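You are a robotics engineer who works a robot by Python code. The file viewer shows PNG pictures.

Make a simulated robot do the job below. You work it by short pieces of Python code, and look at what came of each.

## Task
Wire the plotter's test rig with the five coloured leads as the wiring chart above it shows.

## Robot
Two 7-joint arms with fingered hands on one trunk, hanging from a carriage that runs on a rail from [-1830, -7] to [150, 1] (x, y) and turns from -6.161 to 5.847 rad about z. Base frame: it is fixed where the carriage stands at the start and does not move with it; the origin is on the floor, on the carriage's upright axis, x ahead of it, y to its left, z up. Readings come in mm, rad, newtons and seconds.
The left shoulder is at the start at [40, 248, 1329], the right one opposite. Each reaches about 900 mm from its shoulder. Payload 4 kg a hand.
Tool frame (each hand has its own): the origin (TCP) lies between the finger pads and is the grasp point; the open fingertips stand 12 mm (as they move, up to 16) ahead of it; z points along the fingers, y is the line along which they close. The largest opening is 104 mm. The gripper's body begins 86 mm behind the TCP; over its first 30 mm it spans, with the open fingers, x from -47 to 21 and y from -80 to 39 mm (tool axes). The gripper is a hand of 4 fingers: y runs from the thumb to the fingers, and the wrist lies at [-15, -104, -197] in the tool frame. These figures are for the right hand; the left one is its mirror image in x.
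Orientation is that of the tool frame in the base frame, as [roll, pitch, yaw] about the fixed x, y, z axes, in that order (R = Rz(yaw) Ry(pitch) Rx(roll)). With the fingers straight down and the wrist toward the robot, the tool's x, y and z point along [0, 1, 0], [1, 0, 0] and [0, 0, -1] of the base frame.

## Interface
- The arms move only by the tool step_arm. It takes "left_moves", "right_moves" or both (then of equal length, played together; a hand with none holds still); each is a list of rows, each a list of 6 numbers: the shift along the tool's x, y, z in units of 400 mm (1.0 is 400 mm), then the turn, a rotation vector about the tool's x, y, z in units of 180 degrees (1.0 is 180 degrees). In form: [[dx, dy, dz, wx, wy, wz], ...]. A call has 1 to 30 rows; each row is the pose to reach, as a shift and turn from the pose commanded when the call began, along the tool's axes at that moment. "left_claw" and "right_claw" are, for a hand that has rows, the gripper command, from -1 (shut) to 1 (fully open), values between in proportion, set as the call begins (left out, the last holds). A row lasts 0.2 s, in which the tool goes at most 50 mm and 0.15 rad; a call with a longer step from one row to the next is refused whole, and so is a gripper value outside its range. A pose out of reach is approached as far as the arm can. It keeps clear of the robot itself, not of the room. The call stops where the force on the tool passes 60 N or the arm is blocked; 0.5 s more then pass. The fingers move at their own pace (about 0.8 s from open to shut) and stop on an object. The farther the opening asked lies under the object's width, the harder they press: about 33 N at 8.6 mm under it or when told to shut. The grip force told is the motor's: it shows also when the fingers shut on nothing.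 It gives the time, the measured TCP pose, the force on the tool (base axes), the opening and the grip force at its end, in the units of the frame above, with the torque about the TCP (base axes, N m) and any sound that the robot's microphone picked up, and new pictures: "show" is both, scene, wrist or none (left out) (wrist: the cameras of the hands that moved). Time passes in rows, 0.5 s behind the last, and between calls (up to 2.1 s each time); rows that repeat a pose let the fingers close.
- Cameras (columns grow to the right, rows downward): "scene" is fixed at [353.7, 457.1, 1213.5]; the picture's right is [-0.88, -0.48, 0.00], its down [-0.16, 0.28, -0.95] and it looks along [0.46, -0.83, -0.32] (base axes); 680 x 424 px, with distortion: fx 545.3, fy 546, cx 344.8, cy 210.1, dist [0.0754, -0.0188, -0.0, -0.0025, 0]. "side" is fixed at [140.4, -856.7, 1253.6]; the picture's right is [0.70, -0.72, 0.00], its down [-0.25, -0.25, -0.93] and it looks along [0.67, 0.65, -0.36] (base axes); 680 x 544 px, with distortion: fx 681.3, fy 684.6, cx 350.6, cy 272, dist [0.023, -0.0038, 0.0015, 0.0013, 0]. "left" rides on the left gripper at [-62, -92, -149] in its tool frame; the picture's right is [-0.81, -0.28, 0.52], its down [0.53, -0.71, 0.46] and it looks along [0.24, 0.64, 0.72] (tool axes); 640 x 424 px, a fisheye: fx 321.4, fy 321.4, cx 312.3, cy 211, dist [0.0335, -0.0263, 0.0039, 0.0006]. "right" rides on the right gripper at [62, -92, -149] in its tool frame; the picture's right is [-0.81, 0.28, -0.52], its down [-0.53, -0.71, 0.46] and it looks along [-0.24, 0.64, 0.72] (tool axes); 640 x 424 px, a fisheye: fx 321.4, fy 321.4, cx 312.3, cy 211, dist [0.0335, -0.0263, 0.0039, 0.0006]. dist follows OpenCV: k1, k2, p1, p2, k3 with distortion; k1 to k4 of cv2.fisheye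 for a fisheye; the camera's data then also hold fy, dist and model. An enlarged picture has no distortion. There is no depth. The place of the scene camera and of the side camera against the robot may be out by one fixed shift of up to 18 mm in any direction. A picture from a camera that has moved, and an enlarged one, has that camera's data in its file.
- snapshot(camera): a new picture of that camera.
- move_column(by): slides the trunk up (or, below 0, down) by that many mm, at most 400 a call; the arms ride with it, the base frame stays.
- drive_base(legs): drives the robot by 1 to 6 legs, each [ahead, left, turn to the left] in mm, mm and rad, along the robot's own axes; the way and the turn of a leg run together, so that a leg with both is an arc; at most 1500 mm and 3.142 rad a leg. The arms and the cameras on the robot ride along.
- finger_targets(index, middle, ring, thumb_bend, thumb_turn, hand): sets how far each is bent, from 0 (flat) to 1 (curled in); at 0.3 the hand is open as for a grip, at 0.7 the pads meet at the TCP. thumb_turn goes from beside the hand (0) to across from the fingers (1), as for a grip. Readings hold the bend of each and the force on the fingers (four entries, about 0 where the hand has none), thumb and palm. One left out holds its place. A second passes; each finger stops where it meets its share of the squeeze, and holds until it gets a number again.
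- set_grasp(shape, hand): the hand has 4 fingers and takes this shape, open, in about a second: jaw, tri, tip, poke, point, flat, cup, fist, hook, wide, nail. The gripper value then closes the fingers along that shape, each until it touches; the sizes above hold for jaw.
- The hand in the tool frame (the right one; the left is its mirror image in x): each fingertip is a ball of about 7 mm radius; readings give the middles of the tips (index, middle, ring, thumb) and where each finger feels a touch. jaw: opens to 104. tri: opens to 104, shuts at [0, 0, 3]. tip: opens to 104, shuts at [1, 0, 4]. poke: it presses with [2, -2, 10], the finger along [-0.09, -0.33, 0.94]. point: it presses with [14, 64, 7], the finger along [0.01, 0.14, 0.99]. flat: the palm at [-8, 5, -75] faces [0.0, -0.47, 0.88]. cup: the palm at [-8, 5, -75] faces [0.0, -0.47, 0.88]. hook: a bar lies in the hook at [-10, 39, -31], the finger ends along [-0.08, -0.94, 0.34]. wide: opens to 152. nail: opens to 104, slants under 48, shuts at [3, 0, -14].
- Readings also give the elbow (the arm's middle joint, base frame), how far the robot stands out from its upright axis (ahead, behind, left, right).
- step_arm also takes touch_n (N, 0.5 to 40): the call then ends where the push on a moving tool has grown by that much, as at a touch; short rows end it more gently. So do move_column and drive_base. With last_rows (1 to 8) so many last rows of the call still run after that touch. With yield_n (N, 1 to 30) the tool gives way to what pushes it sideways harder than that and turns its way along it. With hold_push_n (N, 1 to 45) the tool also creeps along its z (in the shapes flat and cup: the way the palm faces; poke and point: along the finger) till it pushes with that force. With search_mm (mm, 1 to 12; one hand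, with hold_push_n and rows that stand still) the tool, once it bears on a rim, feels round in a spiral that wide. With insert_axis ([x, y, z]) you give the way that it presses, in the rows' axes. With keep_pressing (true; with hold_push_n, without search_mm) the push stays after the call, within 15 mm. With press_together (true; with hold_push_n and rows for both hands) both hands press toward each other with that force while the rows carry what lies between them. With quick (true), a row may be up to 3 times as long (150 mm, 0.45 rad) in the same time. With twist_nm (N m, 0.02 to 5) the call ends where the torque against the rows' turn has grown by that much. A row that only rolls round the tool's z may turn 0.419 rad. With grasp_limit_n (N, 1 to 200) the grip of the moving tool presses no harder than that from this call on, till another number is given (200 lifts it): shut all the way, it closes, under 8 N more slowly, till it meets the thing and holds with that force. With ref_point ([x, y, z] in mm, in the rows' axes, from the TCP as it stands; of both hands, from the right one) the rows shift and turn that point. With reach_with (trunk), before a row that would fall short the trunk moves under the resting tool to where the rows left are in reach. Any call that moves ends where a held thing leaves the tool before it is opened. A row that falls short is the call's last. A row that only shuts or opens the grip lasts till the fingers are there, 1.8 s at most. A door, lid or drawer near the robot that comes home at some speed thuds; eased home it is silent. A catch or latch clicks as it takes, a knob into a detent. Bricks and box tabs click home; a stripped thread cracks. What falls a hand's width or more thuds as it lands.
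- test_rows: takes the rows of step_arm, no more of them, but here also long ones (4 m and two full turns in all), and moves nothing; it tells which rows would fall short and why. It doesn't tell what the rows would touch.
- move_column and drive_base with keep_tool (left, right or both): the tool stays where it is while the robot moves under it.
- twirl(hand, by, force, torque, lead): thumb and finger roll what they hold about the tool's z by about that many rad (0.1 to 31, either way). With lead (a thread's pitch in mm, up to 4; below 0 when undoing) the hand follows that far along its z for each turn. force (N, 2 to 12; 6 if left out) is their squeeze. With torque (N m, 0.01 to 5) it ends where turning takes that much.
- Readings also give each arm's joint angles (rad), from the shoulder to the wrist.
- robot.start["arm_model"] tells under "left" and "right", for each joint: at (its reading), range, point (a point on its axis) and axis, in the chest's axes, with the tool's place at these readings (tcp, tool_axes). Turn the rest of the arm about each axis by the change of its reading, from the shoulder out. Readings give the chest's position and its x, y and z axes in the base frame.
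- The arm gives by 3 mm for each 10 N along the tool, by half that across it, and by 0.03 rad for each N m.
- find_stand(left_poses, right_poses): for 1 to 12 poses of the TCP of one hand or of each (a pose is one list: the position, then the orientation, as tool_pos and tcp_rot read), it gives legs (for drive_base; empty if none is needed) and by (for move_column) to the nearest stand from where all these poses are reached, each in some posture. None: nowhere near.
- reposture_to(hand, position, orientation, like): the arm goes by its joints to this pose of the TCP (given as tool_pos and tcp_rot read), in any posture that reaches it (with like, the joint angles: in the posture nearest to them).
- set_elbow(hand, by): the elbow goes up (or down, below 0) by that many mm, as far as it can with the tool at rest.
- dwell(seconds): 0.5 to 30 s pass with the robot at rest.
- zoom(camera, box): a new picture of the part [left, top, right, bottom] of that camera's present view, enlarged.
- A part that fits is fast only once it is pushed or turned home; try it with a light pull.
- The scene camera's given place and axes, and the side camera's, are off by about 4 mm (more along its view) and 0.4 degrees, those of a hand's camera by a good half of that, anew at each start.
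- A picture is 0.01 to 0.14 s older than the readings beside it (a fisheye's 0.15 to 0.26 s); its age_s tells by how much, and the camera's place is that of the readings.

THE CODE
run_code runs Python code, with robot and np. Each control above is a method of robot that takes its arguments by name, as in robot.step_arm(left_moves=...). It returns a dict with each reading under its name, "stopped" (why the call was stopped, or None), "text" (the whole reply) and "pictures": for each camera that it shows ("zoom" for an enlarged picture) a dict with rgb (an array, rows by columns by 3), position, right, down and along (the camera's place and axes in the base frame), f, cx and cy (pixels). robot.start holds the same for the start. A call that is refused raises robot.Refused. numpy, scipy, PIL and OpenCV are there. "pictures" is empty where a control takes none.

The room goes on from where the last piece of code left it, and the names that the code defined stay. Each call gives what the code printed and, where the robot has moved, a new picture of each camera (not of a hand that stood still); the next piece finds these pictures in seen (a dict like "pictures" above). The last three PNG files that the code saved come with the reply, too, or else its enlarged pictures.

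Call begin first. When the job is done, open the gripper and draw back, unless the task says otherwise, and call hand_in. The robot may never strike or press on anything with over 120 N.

Request:
begin()

```text
The code runs in /workdir/runs/start0.
time_s: 0.0
left_tool_pos: [513.3, -12.7, 1103.4]
left_tcp_rot: [-3.141, -0.002, 1.569]
left_force: [-0.4, 0.8, -0.6]
left_wrist_torque: [-0.03, -0.02, 0.01]
left_grip_width: 103.5
left_grip_force: 0.0
left_shape: jaw
left_bend: [0.3, 0.3, 0.3, 0.3, 0.97]
left_finger forces: [0.1, 0.0, 0.1, 0.1, 0.1, 0.1]
left_fingertips: [[-5.8, 57.7, 3.0], [11.0, 58.0, 3.6], [27.8, 59.6, -0.4], [0.0, -59.0, 2.0]]
left_joint angles: [0.675, 0.047, -0.759, 1.897, 0.058, -1.887, 0.777]
left_elbow: [263.2, 242.3, 1090.0]
right_tool_pos: [363.4, -369.1, 1049.5]
right_tcp_rot: [-3.141, 0.001, 1.57]
right_force: [-0.1, -1.0, -0.7]
right_wrist_torque: [0.03, 0.0, -0.01]
right_grip_width: 103.6
right_grip_force: 0.0
right_shape: jaw
right_bend: [0.3, 0.3, 0.3, 0.3, 0.97]
right_finger forces: [0.0, 0.0, 0.0, 0.0, 0.1, 0.0]
right_fingertips: [[6.1, 58.5, 3.0], [-11.0, 58.8, 4.1], [-28.6, 58.7, 0.2], [0.7, -59.3, 1.3]]
right_joint angles: [0.12, 2.124, -0.665, 2.508, 0.578, -0.518, 1.499]
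right_elbow: [43.6, -532.2, 1483.9]
trunk travel left (down, up): [-451.0, 312.0]
robot x, y, heading: [-0.5, 3.2, -0.003]
stands out: [590.0, 94.0, 320.0, 615.0]
chest position: [1.3, 0.1, 1328.7]
chest axes: [[1.0, 0.0, 0.0], [0.0, 1.0, 0.0], [0.0, 0.0, 1.0]]
at 0 s; pictures: scene, right, left, side
```

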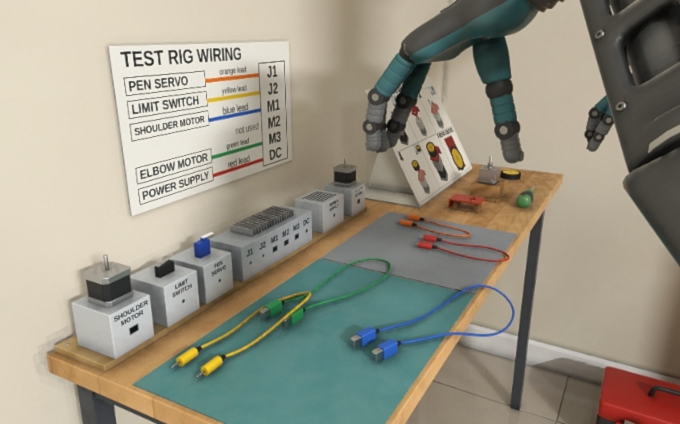

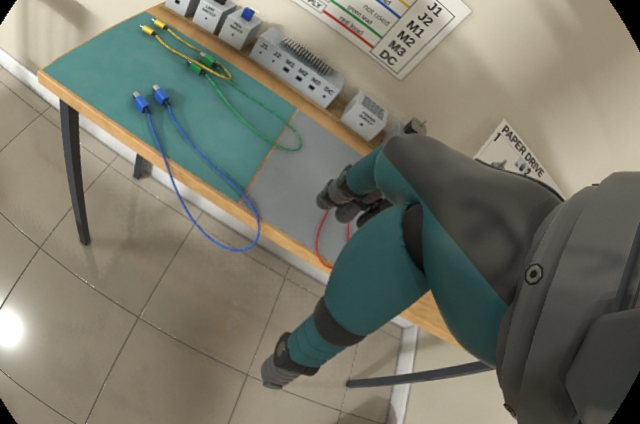

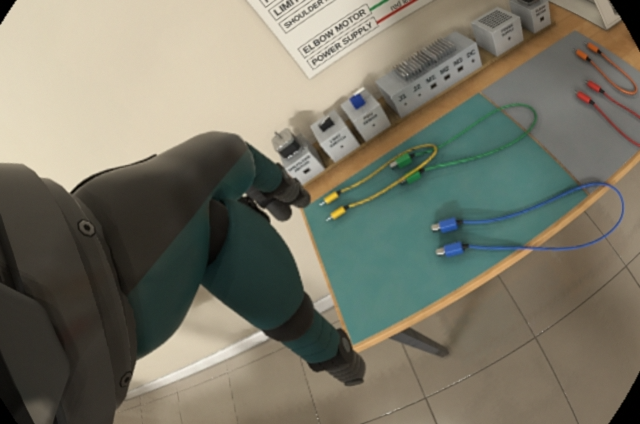

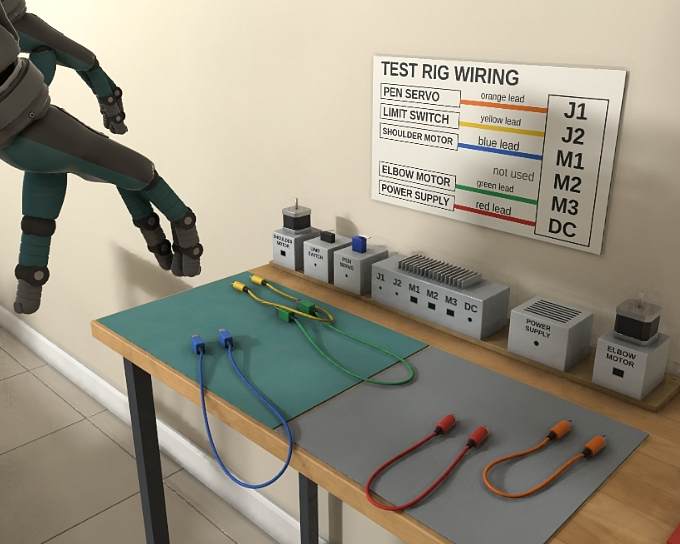

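```python
import numpy as np, cv2, os
from PIL import Image
print(robot.start.keys())
for k,v in robot.start['pictures'].items():
    print(k,{a:(b if a!='rgb' else b.shape) for a,b in v.items()})
print(robot.start['arm_model'])
z1=robot.zoom(camera='side',box=[260,180,480,356])
z2=robot.zoom(camera='side',box=[460,260,680,436])
z3=robot.zoom(camera='side',box=[170,250,370,410])
print(z1.keys(), z1['text'])
```

```text
dict_keys(['stopped', 'text', 'time_s', 'left_tool_pos', 'left_tcp_rot', 'left_force', 'left_wrist_torque', 'left_grip_width', 'left_grip_force', 'left_shape', 'left_bend', 'left_finger forces', 'left_fingertips', 'left_joint angles', 'left_elbow', 'right_tool_pos', 'right_tcp_rot', 'right_force', 'right_wrist_torque', 'right_grip_width', 'right_grip_force', 'right_shape', 'right_bend', 'right_finger forces', 'right_fingertips', 'right_joint angles', 'right_elbow', 'trunk travel left (down, up)', 'robot x, y, heading', 'stands out', 'chest position', 'chest axes', 'pictures', 'arm_model'])
scene {'position': array([ 353.7,  457.1, 1213.5]), 'right': array([-0.8753, -0.4836,  0.    ]), 'down': array([-0.1551,  0.2807, -0.9472]), 'along': array([ 0.458 , -0.8291, -0.3207]), 'f': 545.3, 'cx': 344.8, 'cy': 210.1, 'fy': 546.0, 'dist': array([ 0.0754, -0.0188, -0.    , -0.0025,  0.    ]), 'model': 'radial', 'age_s': 0.039, 'rgb': (424, 680, 3)}
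right {'position': array([ 271.2, -307.7, 1198.9]), 'right': array([ 0.2753, -0.8098,  0.5181]), 'down': array([-0.7136, -0.5333, -0.4544]), 'along': array([ 0.6443, -0.2446, -0.7246]), 'f': 321.4, 'cx': 312.3, 'cy': 211.0, 'fy': 321.4, 'dist': array([ 0.0335, -0.0263,  0.0039,  0.0006]), 'model': 'fisheye', 'age_s': 0.197, 'rgb': (424, 640, 3)}
left {'position': array([ 422.6,  -74.1, 1252.8]), 'right': array([-0.275 , -0.8102, -0.5177]), 'down': array([-0.7132,  0.533 , -0.4553]), 'along': array([ 0.6448,  0.244 , -0.7243]), 'f': 321.4, 'cx': 312.3, 'cy': 211.0, 'fy': 321.4, 'dist': array([ 0.0335, -0.0263,  0.0039,  0.0006]), 'model': 'fisheye', 'age_s': 0.178, 'rgb': (424, 640, 3)}
side {'position': array([ 140.4, -856.7, 1253.6]), 'right': array([ 0.6985, -0.7156,  0.    ]), 'down': array([-0.2544, -0.2483, -0.9347]), 'along': array([ 0.6688,  0.6529, -0.3555]), 'f': 681.3, 'cx': 350.6, 'cy': 272.0, 'fy': 684.6, 'dist': array([ 0.023 , -0.0038,  0.0015,  0.0013,  0.    ]), 'model': 'radial', 'age_s': 0.043, 'rgb': (544, 680, 3)}
{'left': {'at': [0.67579, 0.04747, -0.75852, 1.89717, 0.05794, -1.886, 0.77615], 'range': [[-1.15192, 2.96706], [-0.40143, 2.56563], [-2.56563, 2.56563], [0.03491, 2.51327], [-2.86234, 2.86234], [-2.00713, 2.00713], [-3.00197, 3.00197]], 'point': [[40.0, 176.5, 0.0], [40.0, 248.3, 0.0], [100.8, 252.9, -75.8], [260.8, 242.5, -239.7], [324.8, 162.2, -184.4], [409.7, 3.0, -27.6], [442.8, 3.0, -71.5]], 'axis': [[0.0, -1.0, 0.0], [0.7802, 0.0, 0.6255], [-0.6248, -0.0474, 0.7793], [-0.5152, -0.725, -0.4571], [-0.3554, 0.666, -0.6558], [-0.5595, -0.7136, -0.4216], [-0.6017, -0.0001, 0.7987]], 'slides': [False, False, False, False, False, False, False], 'tcp': [514.1, -12.0, -224.9], 'tool_axes': [[-0.0001, 1.0, 0.0001], [1.0, 0.0001, -0.0001], [-0.0001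, 0.0001, -1.0]]}, 'right': {'at': [0.12025, 2.12389, -0.66427, 2.50804, 0.57735, -0.51766, 1.49941], 'range': [[-1.15192, 2.96706], [-0.40143, 2.56563], [-2.56563, 2.56563], [0.03491, 2.51327], [-2.86234, 2.86234], [-2.00713, 2.00713], [-3.00197, 3.00197]], 'point': [[40.0, -176.5, 0.0], [40.0, -248.3, 0.0], [33.9, -331.1, 50.8], [45.5, -534.3, 156.1], [127.3, -502.3, 79.4], [259.0, -384.2, -81.4], [292.1, -384.2, -125.3]], 'axis': [[0.0, -1.0, 0.0], [-0.9928, 0.0, -0.12], [-0.0631, -0.8509, 0.5215], [0.5316, 0.4136, 0.7391], [0.5509, 0.494, -0.6727], [0.7966, -0.0709, 0.6003], [0.6019, 0.0004, -0.7986]], 'slides': [False, False, False, False, False, False, False], 'tcp': [363.4, -369.1, -278.6], 'tool_axes': [[-0.0007, 1.0, 0.0], [1.0, 0.0007, 0.0001], [0.0001, 0.0, -1.0]]}}
dict_keys(['stopped', 'text', '3.09 times; it has an f, cx and cy of its own', 'pictures']) 3.09 times; it has an f, cx and cy of its own
at 0 s; pictures: 002_zoom.png, 003_zoom.png, 004_zoom.png
```

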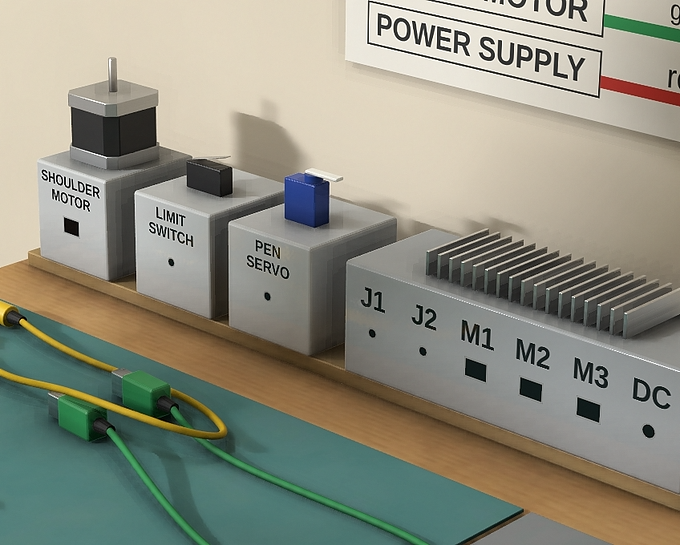

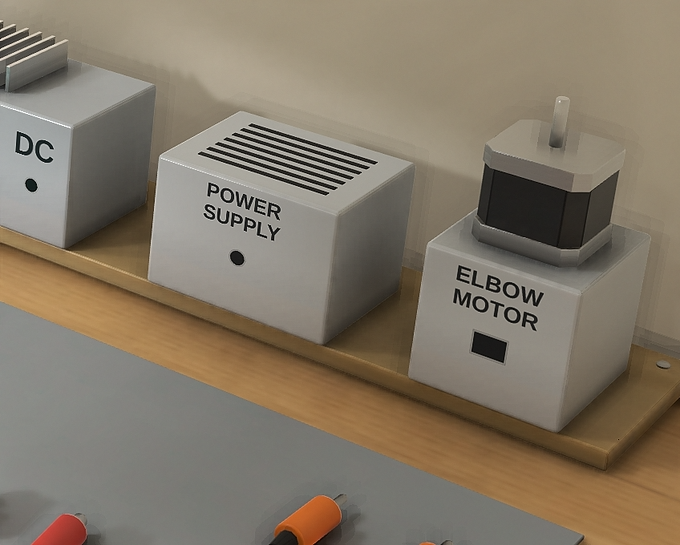

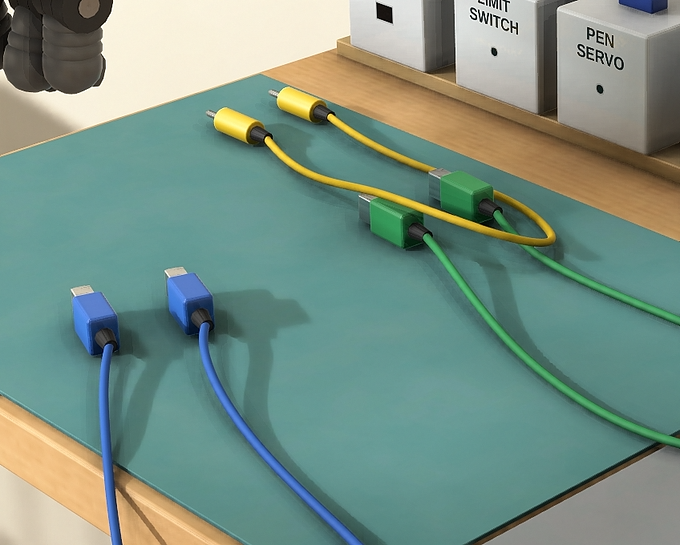

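```python
from scipy.spatial.transform import Rotation as Rot
import time
def ray(p,u,v):
    m=p.get('model',None)
    f=p['f'];fy=p.get('fy',f)
    K=np.array([[f,0,p['cx']],[0,fy,p['cy']],[0,0,1.]])
    pt=np.array([[[u,v]]],float)
    if m=='fisheye':
        xd=(u-p['cx'])/f; yd=(v-p['cy'])/fy
        td=np.hypot(xd,yd); t=td; k=p['dist']
        for _ in range(30):
            t=td/(1+k[0]*t**2+k[1]*t**4+k[2]*t**6+k[3]*t**8)
        s=np.sin(t)/max(td,1e-9)
        d=np.array([xd*s,yd*s,np.cos(t)])
    elif m=='radial':
        x=cv2.undistortPoints(pt,K,np.array(p['dist'],float))[0,0]; d=np.array([x[0],x[1],1])
    else:
        d=np.array([(u-p['cx'])/f,(v-p['cy'])/fy,1])
    d=d[0]*np.array(p['right'])+d[1]*np.array(p['down'])+d[2]*np.array(p['along'])
    return np.array(p['position'],float),d/np.linalg.norm(d)
def proj(p,X):
    X=np.array(X,float)-p['position']
    c=np.array([X@p['right'],X@p['down'],X@p['along']])
    m=p.get('model',None); f=p['f'];fy=p.get('fy',f)
    if m=='fisheye':
        r=np.hypot(c[0],c[1]); t=np.arctan2(r,c[2]);k=p['dist']
        td=t*(1+k[0]*t**2+k[1]*t**4+k[2]*t**6+k[3]*t**8)
        return np.array([p['cx']+f*td*c[0]/max(r,1e-9),p['cy']+fy*td*c[1]/max(r,1e-9)])
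    x,y=c[0]/c[2],c[1]/c[2]
    if m=='radial':
        k1,k2,p1,p2,k3=p['dist'];r2=x*x+y*y;g=1+k1*r2+k2*r2*r2+k3*r2**3
        x,y=x*g+2*p1*x*y+p2*(r2+2*x*x),y*g+p1*(r2+2*y*y)+2*p2*x*y
    return np.array([p['cx']+f*x,p['cy']+fy*y])
def tri(*obs):
    A=np.zeros((3,3));b=np.zeros(3);rs=[]
    for p,u,v in obs:
        o,d=ray(p,u,v);M=np.eye(3)-np.outer(d,d);A+=M;b+=M@o;rs.append((o,M))
    X=np.linalg.solve(A,b)
    return X,[round(float(np.linalg.norm(M@(X-o))),2) for o,M in rs]
def onplane(p,u,v,ax,val):
    o,d=ray(p,u,v);return o+d*(val-o[ax])/d[ax]
def Z(cam,box):
    return robot.zoom(camera=cam,box=[float(b) for b in box])['pictures']['zoom']
np.set_printoptions(precision=2,suppress=True)
S0=robot.start['pictures']
zs1=z1['pictures']['zoom'];zs2=z2['pictures']['zoom'];zs3=z3['pictures']['zoom']
print({a:(b if a!='rgb' else b.shape) for a,b in zs1.items()})
zc1=Z('scene',[60,220,260,345])
zc2=Z('scene',[200,150,400,275])
zc3=Z('scene',[160,265,410,420])
```

```text
{'position': array([ 140.4, -856.7, 1253.6]), 'right': array([ 0.7 , -0.72,  0.  ]), 'down': array([-0.25, -0.25, -0.93]), 'along': array([ 0.67,  0.65, -0.36]), 'f': 2108.2, 'cx': 280.2, 'cy': 285.1, 'age_s': 0.043, 'rgb': (545, 680, 3)}
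at 0 s; pictures: 005_zoom.png, 006_zoom.png, 007_zoom.png
```

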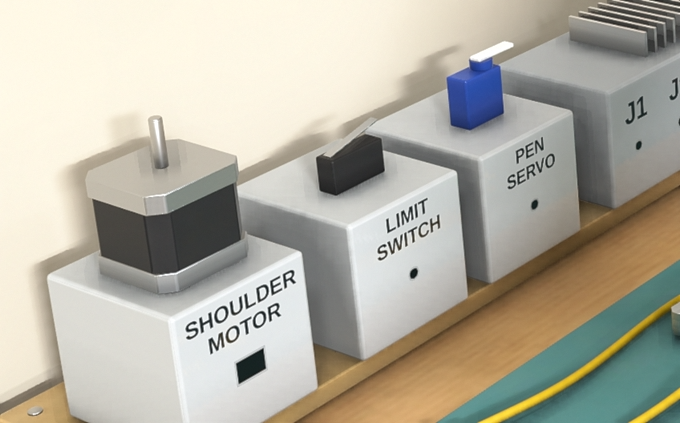

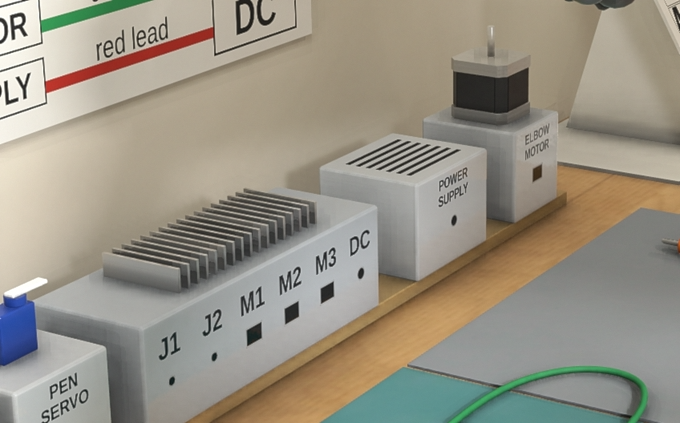

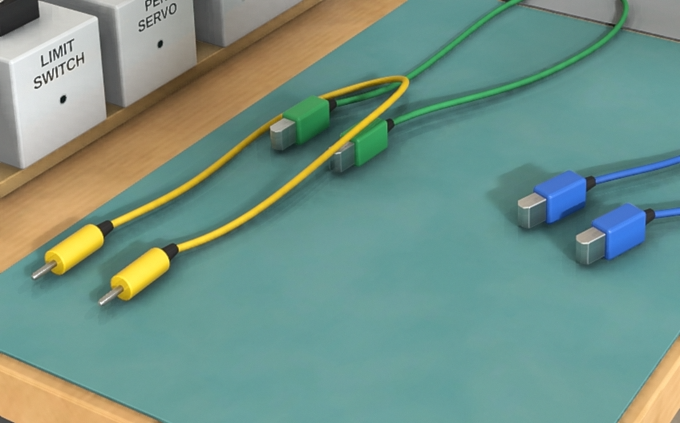

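```python
zc4=Z('scene',[335,315,415,365])
zc5=Z('scene',[245,290,325,340])
zs4=Z('side',[400,270,480,334])
```

```text
at 0 s; pictures: 008_zoom.png, 009_zoom.png, 010_zoom.png
```

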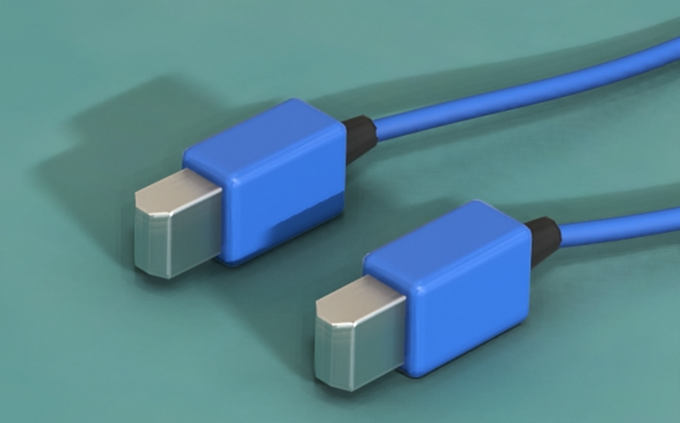

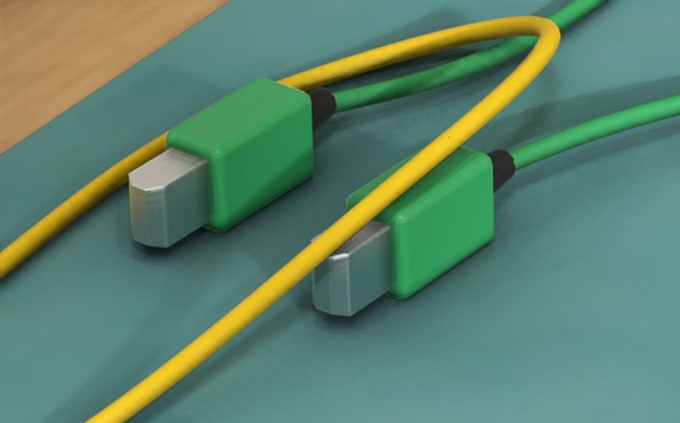

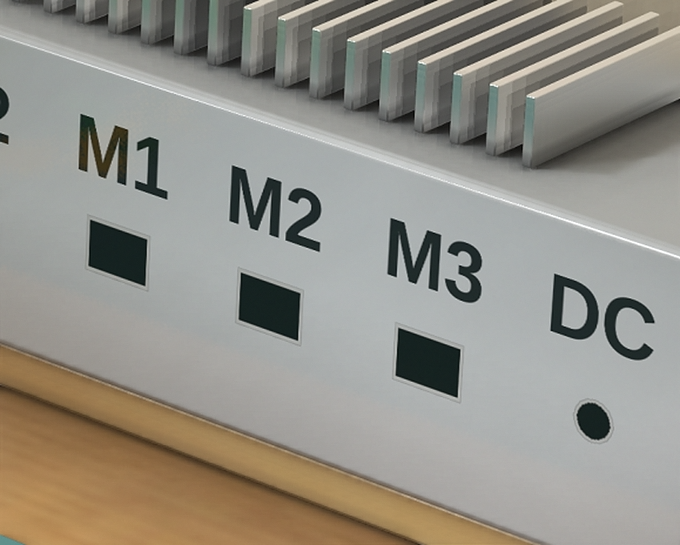

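```python
zs5=Z('side',[365,45,635,261])
zs6=Z('side',[420,390,630,558-14])
zc6=Z('scene',[100,305,164,345])
```

```text
at 0 s; pictures: 011_zoom.png, 012_zoom.png, 013_zoom.png
```

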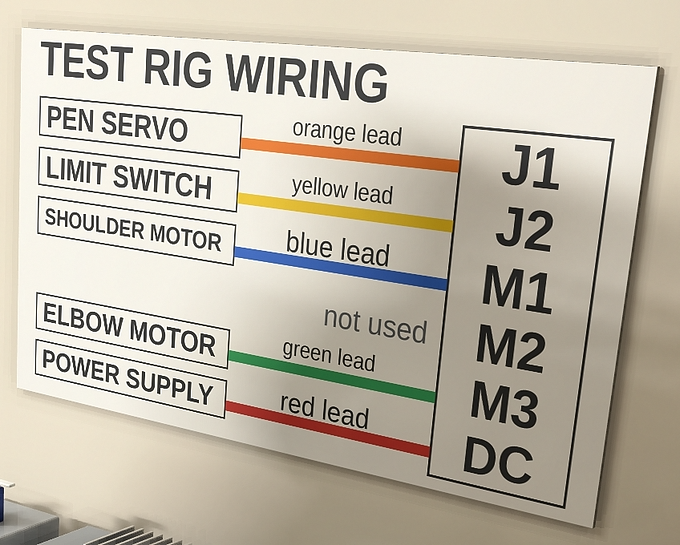

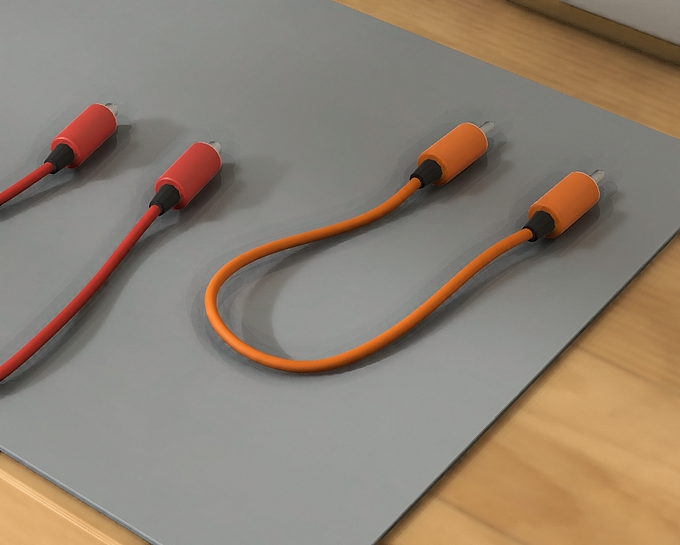

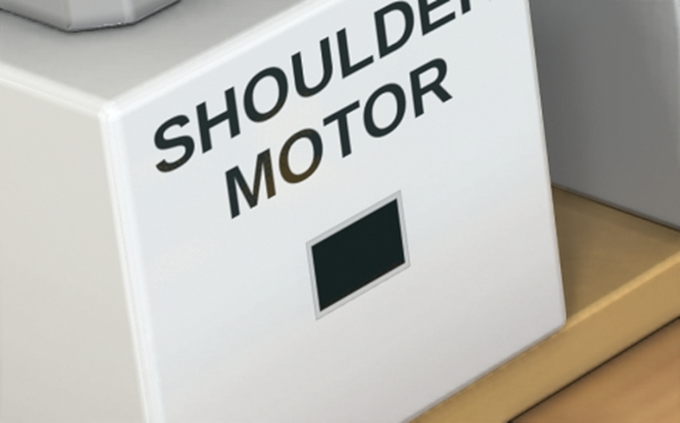

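```python
pts={
'SH':[(zs1,71,226),(zc1,251,365.5)],
'LS':[(zs1,171,262.5),(zc1,413.5,273)],
'PS':[(zs1,267.5,296.5),(zc1,534.5,204.5)],
'J1':[(zs1,372.5,333),(zc2,171.5,381)],
'J2':[(zs1,423,351.5),(zc2,214,356.5)],
'M1':[(zs1,475.5,370),(zc2,254,334)],
'M2':[(zs1,530.5,389.5),(zc2,291.5,312.5)],
'M3':[(zs1,588,410),(zc2,327,292.5)],
'DC':[(zs1,648.5,431),(zc2,361,273.5)],
'PW':[(zs2,237,258),(zc2,454,220.5)],
'EL':[(zs2,489,346),(zc2,537,172.5)],
'y1tip':[(zs3,270,93),(zc3,34,276)],
'y2tip':[(zs3,208,114),(zc3,101,303)],
'y1back':[(zs3,331,117),(zc3,111,225)],
'y2back':[(zs3,268,141),(zc3,176,248)],
'g1back':[(zs3,498,213),(zc3,335,102)],
'g2back':[(zs3,426,235),(zc3,392,124)],
'b1back':[(zs3,205,323),(zc3,594,181)],
'b2back':[(zs3,108,346),(zc3,653,214)],
}
for k,o in pts.items():
    X,e=tri(*o);print(k,X,e)
# socket size
for uv in [(89,219),(146,238),(146,286),(89,264)]:
    print(onplane(zs4,*uv,0,820))
```

```text
SH [888.    45.11 846.04] [1.53, 1.53]
LS [888.62 -40.12 845.14] [1.41, 1.41]
PS [ 889.05 -115.38  844.7 ] [1.68, 1.68]
J1 [ 889.53 -190.47  844.55] [1.9, 1.9]
J2 [ 889.55 -224.64  844.37] [1.74, 1.74]
M1 [ 889.54 -258.59  844.27] [1.87, 1.87]
M2 [ 889.66 -292.61  844.17] [1.89, 1.89]
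M3 [ 889.76 -326.65  843.94] [1.97, 1.97]
DC [ 889.77 -360.88  843.87] [2.2, 2.2]
PW [ 890.05 -466.06  843.43] [2.31, 2.31]
EL [ 890.44 -576.15  843.49] [2.51, 2.51]
y1tip [817.12  53.89 817.66] [0.77, 0.77]
y2tip [777.39  53.74 817.15] [0.96, 0.96]
y1back [817.2    4.8  817.28] [1.49, 1.49]
y2back [777.29   4.42 816.57] [0.98, 0.98]
g1back [ 792.31 -145.33  819.2 ] [1.63, 1.63]
g2back [ 752.35 -140.63  819.2 ] [2.36, 2.36]
b1back [ 632.08 -140.16  819.3 ] [2.22, 2.22]
b2back [ 594.07 -127.06  818.63] [1.7, 1.7]
[ 820.   -308.76  888.21]
[ 820.   -320.63  888.38]
[ 820.   -321.    880.08]
[ 820.   -309.08  880.36]
at 0 s; pictures: none, as the robot has not moved
```

```python
for uv in [(89,219),(146,238),(146,286),(89,264)]:
    print('M1',onplane(zs4,*uv,0,889.5))
for uv in [(577,420),(610,422),(593,401),(594,441)]:
    print('DC',onplane(zs4,*uv,0,889.5))
for uv in [(310,245),(398,196),(406,263),(319,314)]:
    print('SH',onplane(zc6,*uv,0,888))
print('box top/bottom', onplane(zs1,347,260,0,889.5),onplane(zs1,346,371,0,889.5))
zc7=Z('scene',[395,205,475,255])
zs7=Z('side',[180,315,250,371])
zs8=Z('side',[225,265,325,345])
```

```text
M1 [ 889.5  -252.72  850.85]
M1 [ 889.5  -265.81  851.03]
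M1 [ 889.5  -266.22  841.88]
M1 [ 889.5  -253.07  842.19]
DC [ 889.5  -358.64  845.47]
DC [ 889.5  -365.15  847.21]
DC [ 889.5  -361.54  849.89]
DC [ 889.5  -362.27  842.79]
SH [888.    51.17 848.69]
SH [888.    37.82 848.56]
SH [888.    37.98 839.31]
SH [888.    51.28 839.24]
box top/bottom [ 889.5  -173.21  881.87] [ 889.5  -173.44  820.17]
at 0 s; pictures: 014_zoom.png, 015_zoom.png, 016_zoom.png
```

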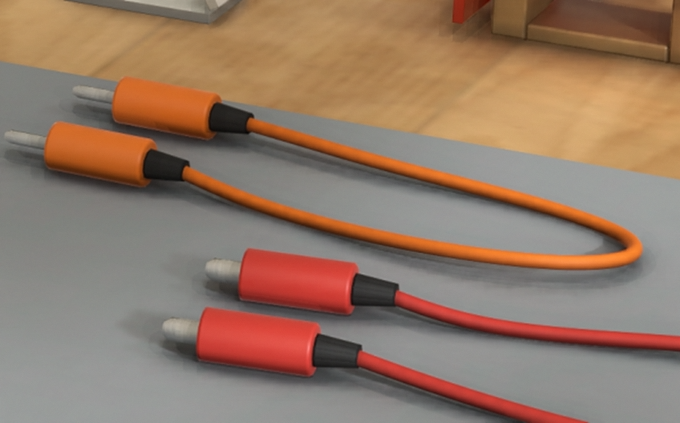

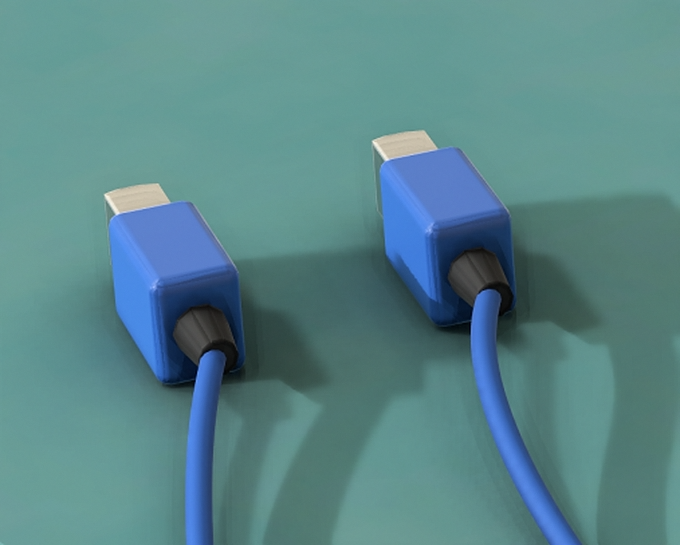

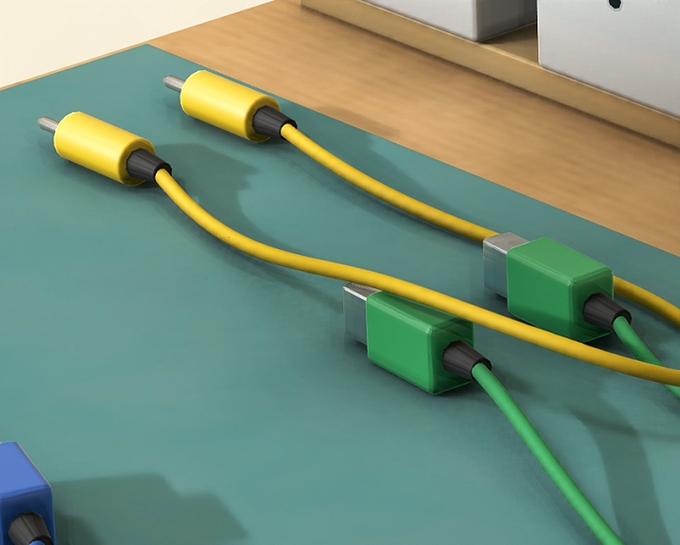

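```python
pts={
'o1tip':[(zs6,492,124),(zc7,6,136)],
'o1back':[(zs6,415,181),(zc7,186,173)],
'o2tip':[(zs6,602,173),(zc7,74,92)],
'o2back':[(zs6,529,234),(zc7,250,124)],
'r1tip':[(zs6,116,106),(zc7,164,327)],
'r1back':[(zs6,49,167),(zc7,360,357)],
'r2tip':[(zs6,219,145),(zc7,206,269)],
'r2back':[(zs6,156,209),(zc7,397,297)],
'b1 topFL(+x side)':[(zs7,380,163),(zc4,233,181)],
'b1 topFR':[(zs7,459,147),(zc4,183,152)],
'b1 topBL':[(zs7,432,228),(zc4,346,124)],
'b1 topBR':[(zs7,510,211),(zc4,296,98)],
'b1 botBL':[(zs7,438,327),(zc4,344,212)],
'b1 tipL':[(zs7,373,141),(zc4,170,214)],
'b1 tipR':[(zs7,425,130),(zc4,135,194)],
'b2 topFL':[(zs7,109,218),(zc4,416,285)],
'b2 topFR':[(zs7,190,201),(zc4,364,255)],
'b2 topBL':[(zs7,157,284),(zc4,531,228)],
'b2 topBR':[(zs7,237,267),(zc4,478,199)],
'b2 botBL':[(zs7,163,384),(zc4,528,319)],
'b2 tipL':[(zs7,105,194),(zc4,354,325)],
'b2 tipR':[(zs7,158,183),(zc4,316,302)],
}
for k,o in pts.items():
    X,e=tri(*o);print(k,X,e)
print(np.linalg.norm(S0['scene']['position']-np.array([800,30,817]))/zc3['f'])
print(zc7['f'],np.linalg.norm(S0['scene']['position']-np.array([780,-560,817]))/zc7['f'])
```

```text
o1tip [ 796.12 -568.1   814.74] [2.76, 2.76]
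o1back [ 746.3  -565.87  814.36] [2.84, 2.84]
o2tip [ 794.92 -609.14  814.36] [2.88, 2.88]
o2back [ 745.36 -607.53  814.43] [2.81, 2.81]
r1tip [ 712.13 -466.6   815.15] [2.91, 2.91]
r1back [ 666.82 -471.85  814.47] [2.44, 2.44]
r2tip [ 717.63 -506.46  814.64] [2.95, 2.95]
r2back [ 672.38 -512.04  814.08] [2.73, 2.73]
b1 topFL(+x side) [ 639.   -105.63  826.11] [1.62, 1.62]
b1 topFR [ 650.06 -109.72  826.05] [1.86, 1.86]
b1 topBL [ 631.12 -129.2   826.26] [1.81, 1.81]
b1 topBR [ 641.98 -132.93  826.17] [2.09, 2.09]
b1 botBL [ 631.05 -129.01  810.32] [1.77, 1.77]
b1 tipL [644.74 -95.45 824.2 ] [1.75, 1.75]
b1 tipR [652.28 -97.98 824.19] [1.84, 1.84]
b2 topFL [601.32 -92.39 826.3 ] [1.17, 1.17]
b2 topFR [612.12 -96.45 826.25] [1.59, 1.59]
b2 topBL [ 593.38 -115.73  826.2 ] [1.83, 1.83]
b2 topBR [ 604.08 -119.56  826.18] [2.04, 2.04]
b2 botBL [ 593.16 -115.36  810.35] [1.75, 1.75]
b2 tipL [606.87 -81.96 824.16] [1.73, 1.73]
b2 tipR [614.34 -84.53 824.24] [1.68, 1.68]
0.49063366234013833
4629.1 0.25316735600717627
at 0 s; pictures: none, as the robot has not moved
```

```python
ST=dict(robot.start)
def upd(r):
    for k,v in r.items():
        if k!='pictures': ST[k]=v
    return r
def P(h): return np.array(ST[h+'_tool_pos'],float)
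def RM(h): return Rot.from_euler('xyz',ST[h+'_tcp_rot']).as_matrix()
def eul(R): return [float(a) for a in Rot.from_matrix(R).as_euler('xyz')]
def rel(p0,R0,p,R):
    return list(R0.T@(np.array(p,float)-p0)/400)+list(Rot.from_matrix(R0.T@R).as_rotvec()/np.pi)
def path(h,wps,step=35,rstep=0.12):
    p0,R0=P(h),RM(h);rows=[];pa,Ra=p0,R0
    for p,R in wps:
        p=pa if p is None else np.array(p,float); R=Ra if R is None else R
        rv=Rot.from_matrix(Ra.T@R).as_rotvec()
        n=int(max(1,np.ceil(np.linalg.norm(p-pa)/step),np.ceil(np.linalg.norm(rv)/rstep)))
        for i in range(1,n+1):
            t=i/n
            rows.append([float(a) for a in rel(p0,R0,pa+(p-pa)*t,Ra@Rot.from_rotvec(rv*t).as_matrix())])
        pa,Ra=p,R
    return rows
def rep(h,r=None):
    print(h,'pos',P(h),'rot',np.round(ST[h+'_tcp_rot'],3).tolist(),'F',ST[h+'_force'],'w',ST[h+'_grip_width'],'gf',ST[h+'_grip_force'],'stop:',ST.get('stopped'))
def go(h,p=None,R=None,step=35,rstep=0.12,claw=None,hold=0,quiet=False,**kw):
    rows=path(h,[(p,R)],step,rstep)
    if len(rows)+hold>30:
        p0,R0=P(h),RM(h);pp=p0 if p is None else np.array(p,float);RR=R0 if R is None else R
        r=go(h,(p0+pp)/2,R0@Rot.from_rotvec(Rot.from_matrix(R0.T@RR).as_rotvec()/2).as_matrix(),step,rstep,claw,0,True,**kw)
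        if r['stopped']: 
            rep(h);return r
        return go(h,pp,RR,step,rstep,None,hold,quiet,**kw)
    rows+= [rows[-1]]*hold
    a={h+'_moves':rows}
    if claw is not None:a[h+'_claw']=float(claw)
    r=upd(robot.step_arm(**a,**kw))
    if not quiet: rep(h)
    return r
def claw(h,c,n=1,**kw):
    r=upd(robot.step_arm(**{h+'_moves':[[0]*6]*n,h+'_claw':float(c)},**kw));return r
def tips(h): return np.array(ST[h+'_fingertips'])
for sh in ['tri','nail','tip']:
    r=upd(robot.set_grasp(shape=sh,hand='right'))
    print(sh,'open',tips('right').tolist(),ST['right_bend'])
    for c in [-0.4,-0.75]:
        r=claw('right',c,3); print(sh,c,ST['right_grip_width'],tips('right').tolist(),ST['right_bend'])
print(r['text'])
```

```text
tri open [[7.5, 58.3, 2.7], [-8.4, 58.9, 4.3], [-24.0, -6.6, -50.4], [0.7, -59.3, 1.3]] [0.31, 0.3, 0.92, 0.3, 0.97]
tri -0.4 27.9 [[7.9, 21.4, 5.1], [-8.3, 21.8, 3.5], [-24.6, -7.0, -54.5], [0.4, -23.7, 3.2]] [0.58, 0.58, 0.95, 0.59, 1.0]
tri -0.75 11.8 [[8.1, 13.0, 3.6], [-8.5, 12.8, 4.3], [-24.6, -7.0, -54.5], [0.3, -14.6, 2.9]] [0.65, 0.65, 0.95, 0.65, 1.0]
nail open [[2.2, 57.7, 2.4], [-9.1, -4.6, -45.8], [-24.6, -7.0, -54.5], [0.0, -59.4, 2.4]] [0.32, 0.92, 0.95, 0.3, 0.98]
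nail -0.4 30.4 [[1.8, 23.3, -14.2], [-9.8, -3.7, -46.3], [-24.6, -7.0, -54.5], [0.7, -22.6, -15.5]] [0.7, 0.93, 0.95, 0.5, 1.0]
nail -0.75 12.5 [[3.2, 14.1, -14.3], [-9.8, -3.7, -46.3], [-24.6, -7.0, -54.5], [1.8, -15.2, -15.3]] [0.73, 0.93, 0.95, 0.5, 1.0]
tip open [[0.4, 57.0, 3.1], [-9.8, -3.7, -46.3], [-24.6, -7.0, -54.5], [1.1, -58.8, 2.3]] [0.31, 0.93, 0.95, 0.3, 0.97]
tip -0.4 30.4 [[0.7, 22.8, 4.7], [-9.8, -3.7, -46.3], [-24.6, -7.0, -54.5], [-0.4, -23.4, 2.6]] [0.57, 0.93, 0.95, 0.58, 1.0]
tip -0.75 11.7 [[1.6, 13.6, 4.5], [-9.8, -3.7, -46.3], [-24.6, -7.0, -54.5], [0.0, -13.7, 2.8]] [0.64, 0.93, 0.95, 0.65, 1.0]
time_s: 13.5
left_tool_pos: [513.3, -12.7, 1103.4]
left_tcp_rot: [-3.141, -0.002, 1.569]
left_force: [0.4, 0.9, 0.0]
left_mean force: [-0.07, 0.14, 0.08]
left_wrist_torque: [0.02, 0.0, -0.01]
left_grip_width: 103.5
left_grip_force: 0.1
left_shape: jaw
left_bend: [0.3, 0.3, 0.3, 0.3, 0.97]
left_finger forces: [0.0, 0.1, 0.0, 0.0, 0.1, 0.0]
left_fingertips: [[-5.8, 57.7, 3.0], [11.0, 58.0, 3.6], [27.8, 59.6, -0.4], [0.0, -59.0, 2.0]]
left_joint angles: [0.675, 0.047, -0.759, 1.897, 0.058, -1.887, 0.777]
left_elbow: [261.0, 243.6, 1086.3]
right_tool_pos: [363.4, -369.1, 1049.5]
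right_tcp_rot: [-3.141, 0.001, 1.57]
right_force: [0.2, 0.2, 0.2]
right_mean force: [0.16, 0.06, -0.14]
right_wrist_torque: [0.01, -0.01, 0.02]
right_grip_width: 11.7
right_grip_force: 0.1
right_shape: tip
right_bend: [0.64, 0.93, 0.95, 0.65, 1.0]
right_finger forces: [0.1, 0.1, 0.0, 0.1, 0.1, 0.0]
right_fingertips: [[1.6, 13.6, 4.5], [-9.8, -3.7, -46.3], [-24.6, -7.0, -54.5], [0.0, -13.7, 2.8]]
right_joint angles: [0.12, 2.124, -0.665, 2.508, 0.578, -0.518, 1.499]
right_elbow: [43.6, -532.2, 1483.9]
right joints allow a turn about the tool's z of: [0.0, -5.236]
trunk travel left (down, up): [-451.0, 312.0]
robot x, y, heading: [-0.5, 3.2, -0.003]
stands out: [590.0, 94.0, 320.0, 615.0]
chest position: [1.3, 0.1, 1328.7]
chest axes: [[1.0, 0.0, 0.0], [0.0, 1.0, 0.0], [0.0, 0.0, 1.0]]
at 14 s; pictures: scene, right, side
```

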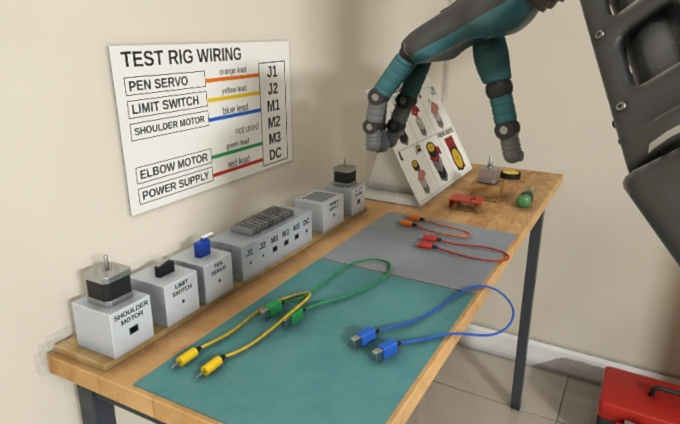

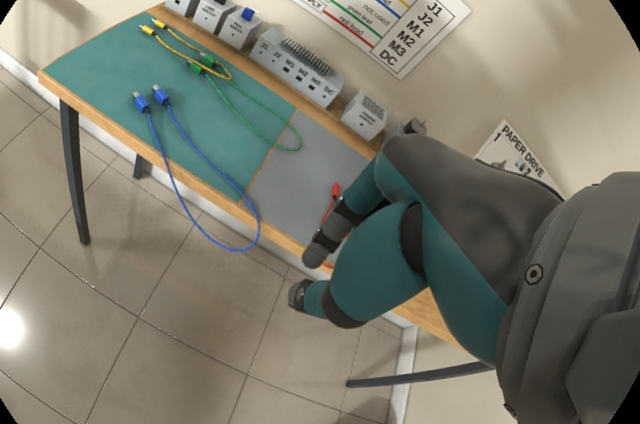

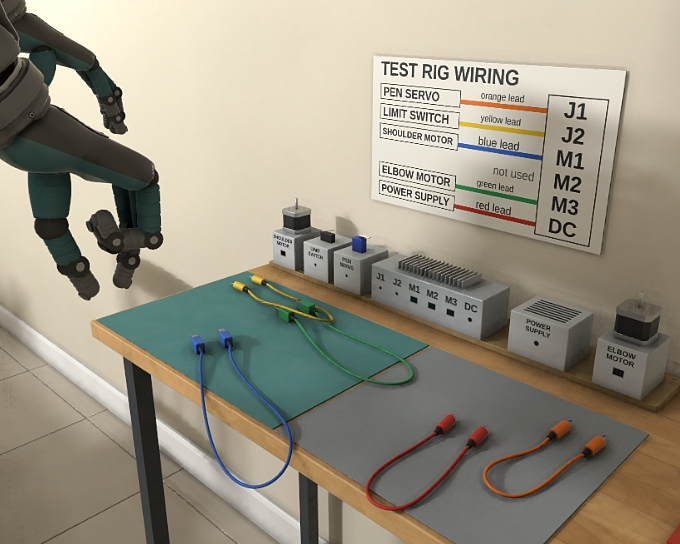

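```python
za=Z('side',[0,150,200,310])
upd(robot.set_grasp(shape='tri',hand='right'));claw('right',-0.73,4)
zb=Z('side',[0,150,200,310])
zc=Z('right',[250,170,430,350])
print(ST['right_grip_width'],tips('right'))
```

```text
12.6 [[  9.3  13.2   3.8]
 [ -8.6  13.7   4.7]
 [-24.6  -7.  -54.5]
 [  0.6 -15.6   2.7]]
at 17 s; pictures: scene, side, 027_zoom.png, 030_zoom.png, 031_zoom.png
```

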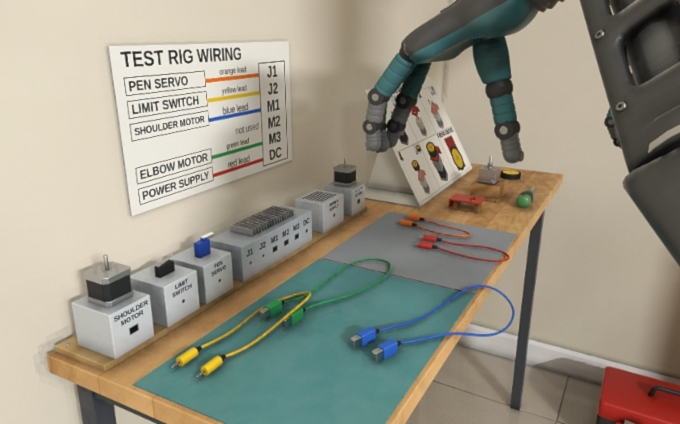

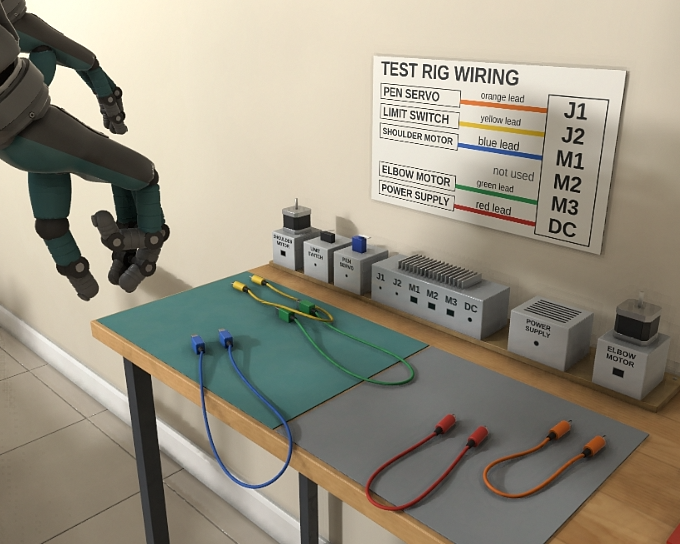

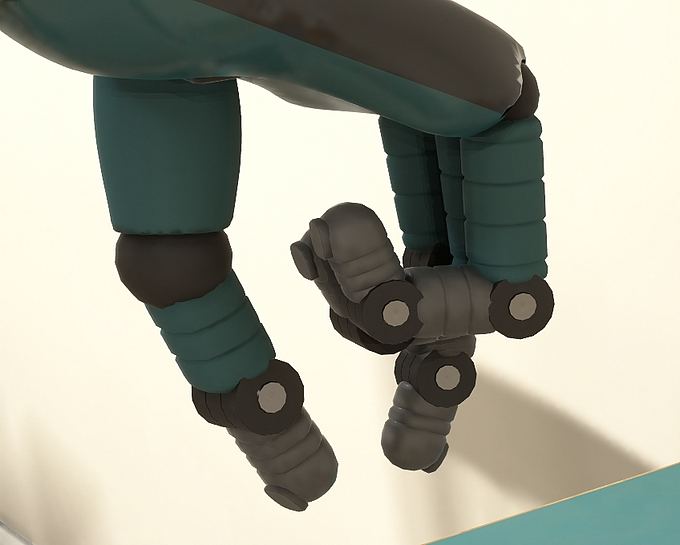

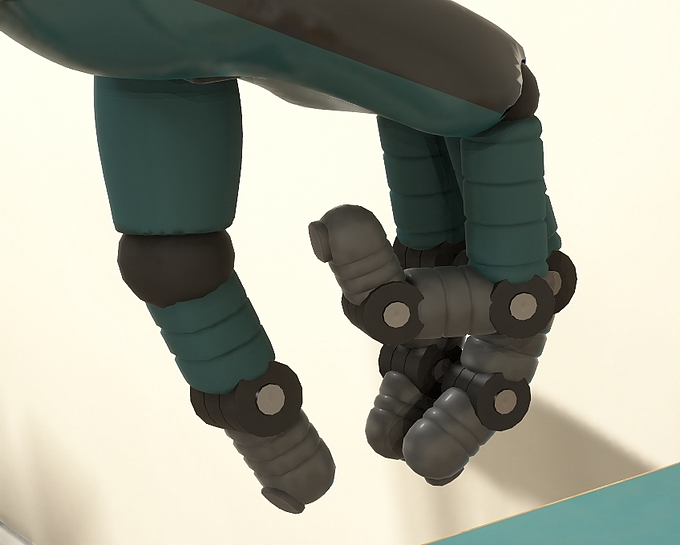

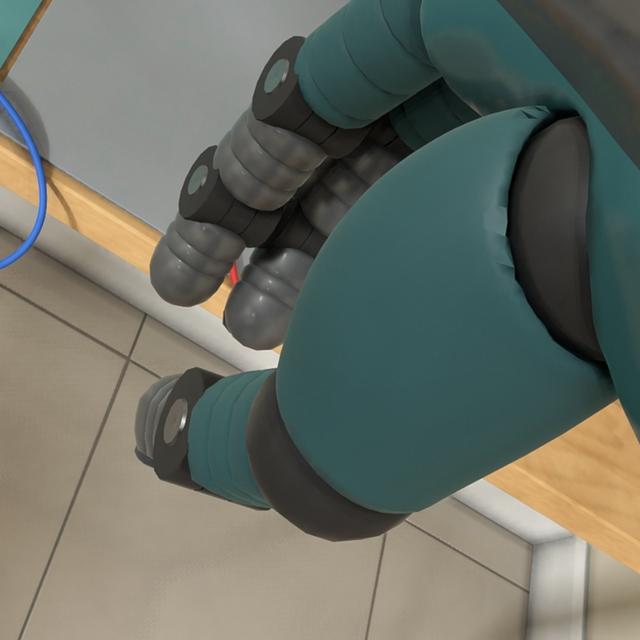

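```python
from scipy.optimize import least_squares
AM=robot.start['arm_model']
def fk(h,q):
    m=AM[h];R=np.eye(3);t=np.zeros(3);pts=[]
    for i in range(7):
        a=np.array(m['axis'][i]);a=a/np.linalg.norm(a);p=np.array(m['point'][i])
        pts.append(R@p+t)
        Ri=Rot.from_rotvec(a*(q[i]-m['at'][i])).as_matrix()
        t=R@(p-Ri@p)+t;R=R@Ri
    return R@np.array(m['tcp'])+t,R@np.array(m['tool_axes']).T,pts
def Rz(a):return Rot.from_euler('z',a,degrees=True).as_matrix()
def Ry(a):return Rot.from_euler('y',a,degrees=True).as_matrix()
def Rx(a):return Rot.from_euler('x',a,degrees=True).as_matrix()
def RB(h,psi=0,th=25,roll=0,pitch=0):
    s,c=np.sin(np.radians(th)),np.cos(np.radians(th))
    z=np.array([s,0,-c]);y=np.array([0,-1. if h=='right' else 1.,0]);x=np.cross(y,z)
    return Rz(psi)@Ry(-pitch)@Rx(roll)@np.array([x,y,z]).T
def ik(h,p,R,base,q0=None,n=4):
    bx,hd,cz=base
    Rc=Rz(hd);pc=Rc.T@(np.array(p,float)-np.array([bx,0,cz]));RR=Rc.T@R
    rg=np.array(AM[h]['range']);mid=rg.mean(1);half=(rg[:,1]-rg[:,0])/2
    def f(q):
        a,b,_=fk(h,q)
        return np.r_[(a-pc),300*Rot.from_matrix(RR.T@b).as_rotvec(),1.0*((q-mid)/half)**3]
    best=None;rs=np.random.RandomState(0)
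    for k in range(n):
        s=np.array(q0) if (q0 is not None and k==0) else mid+half*rs.uniform(-.6,.6,7)
        r=least_squares(f,np.clip(s,rg[:,0]+1e-3,rg[:,1]-1e-3),bounds=(rg[:,0],rg[:,1]),max_nfev=60)
        if best is None or r.cost<best.cost:best=r
    q=best.x;el=Rc@fk(h,q)[2][3]+np.array([bx,0,cz])
    return q,np.linalg.norm(best.fun[:6]),np.min(np.minimum(q-rg[:,0],rg[:,1]-q)),el
t0=time.time()
T={'SH':([870,45,844],0),'J1':([870,-190,844],0),'DC':([870,-360,844],0),'EL':([870,-576,844],0),'y':([817,25,817],90),'b':([600,-100,817],71),'o':([770,-600,817],0)}
for h in ['right']:
  for base in [(150,0,1200),(150,30,1200),(150,60,1200)]:
    print(h,base)
    for k,(p,psi) in T.items():
        q,e,m,el=ik(h,p,RB(h,psi),base,n=2);print('  ',k,q,round(e,1),round(m,2),el.round(0))
print(time.time()-t0)
```

```text
right (150, 0, 1200)
   SH [ 1.26 -0.4  -1.57  0.32  0.62 -1.48  2.56] 42.7 0.0 [ 463.  -93. 1112.]
   J1 [ 0.87  0.03 -0.65  0.92 -0.26 -1.62  2.15] 0.0 0.38 [ 455. -238. 1010.]
   DC [ 0.72  0.17 -0.25  1.08 -0.41 -1.46  1.83] 0.0 0.55 [ 424. -295.  979.]
   EL [ 0.85  0.35  0.08  0.76 -0.39 -1.11  1.53] 0.0 0.72 [ 438. -361. 1021.]
   y [ 0.94  0.28 -1.17  1.21  0.65 -0.81  1.09] 0.0 0.68 [ 456. -312. 1022.]
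   b [ 0.09  0.61 -0.68  2.2   0.05 -1.24  1.39] 0.0 0.31 [ 239. -417.  926.]
   o [ 0.45  0.36  0.26  1.26 -0.3  -1.21  1.4 ] 0.0 0.76 [ 347. -369.  941.]
right (150, 30, 1200)
   SH [ 0.68 -0.12 -0.02  1.11 -0.86 -1.79  2.13] 0.0 0.22 [485. -49. 968.]
   J1 [ 0.37  0.01  0.36  1.62 -0.83 -1.62  1.69] 0.0 0.39 [ 441. -134.  908.]
   DC [ 0.37  0.08  0.75  1.66 -0.72 -1.39  1.37] 0.0 0.48 [ 450. -166.  908.]
   EL [ 0.66  0.32  1.3   1.33 -0.71 -1.03  0.87] 0.0 0.72 [ 537. -214.  968.]
   y [ 0.25  0.82 -0.43  1.79  0.46 -0.98  1.23] 0.0 0.73 [ 496. -350.  983.]
   b [ 0.35  1.53 -1.28  2.51 -0.09 -1.22  2.53] 0.9 0.0 [ 490. -463. 1164.]
   o [ 0.51  0.2   1.47  1.59 -0.5  -1.06  0.65] 0.0 0.6 [ 491. -199.  930.]
right (150, 60, 1200)
   SH [ 1.61 -0.31  2.12  1.71  0.71  0.61 -1.12] 0.0 0.09 [ 478.  223. 1196.]
   J1 [ 1.11 -0.11  1.78  1.96  1.9   0.78 -2.2 ] 0.0 0.29 [ 525.  163. 1050.]
   DC [ 0.62  0.21  1.75  1.83 -0.76 -1.09  0.78] 0.0 0.61 [557.  14. 944.]
   EL [-0.13  0.55  1.89  1.31 -0.24 -1.13  0.93] 0.0 0.68 [ 533. -224.  943.]
   y [-0.44  0.23  0.77  2.1   0.47 -1.12  0.69] 0.0 0.41 [ 410. -235.  909.]
   b [-1.15 -0.4   0.66  2.51  0.33 -0.62  0.87] 29.3 0.0 [ 155. -268. 1053.]
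   o [-0.27  0.32  1.96  1.48 -0.02 -1.12  0.87] 0.0 0.6 [ 451. -232.  914.]
8.972116708755493
at 17 s; pictures: none, as the robot has not moved
```

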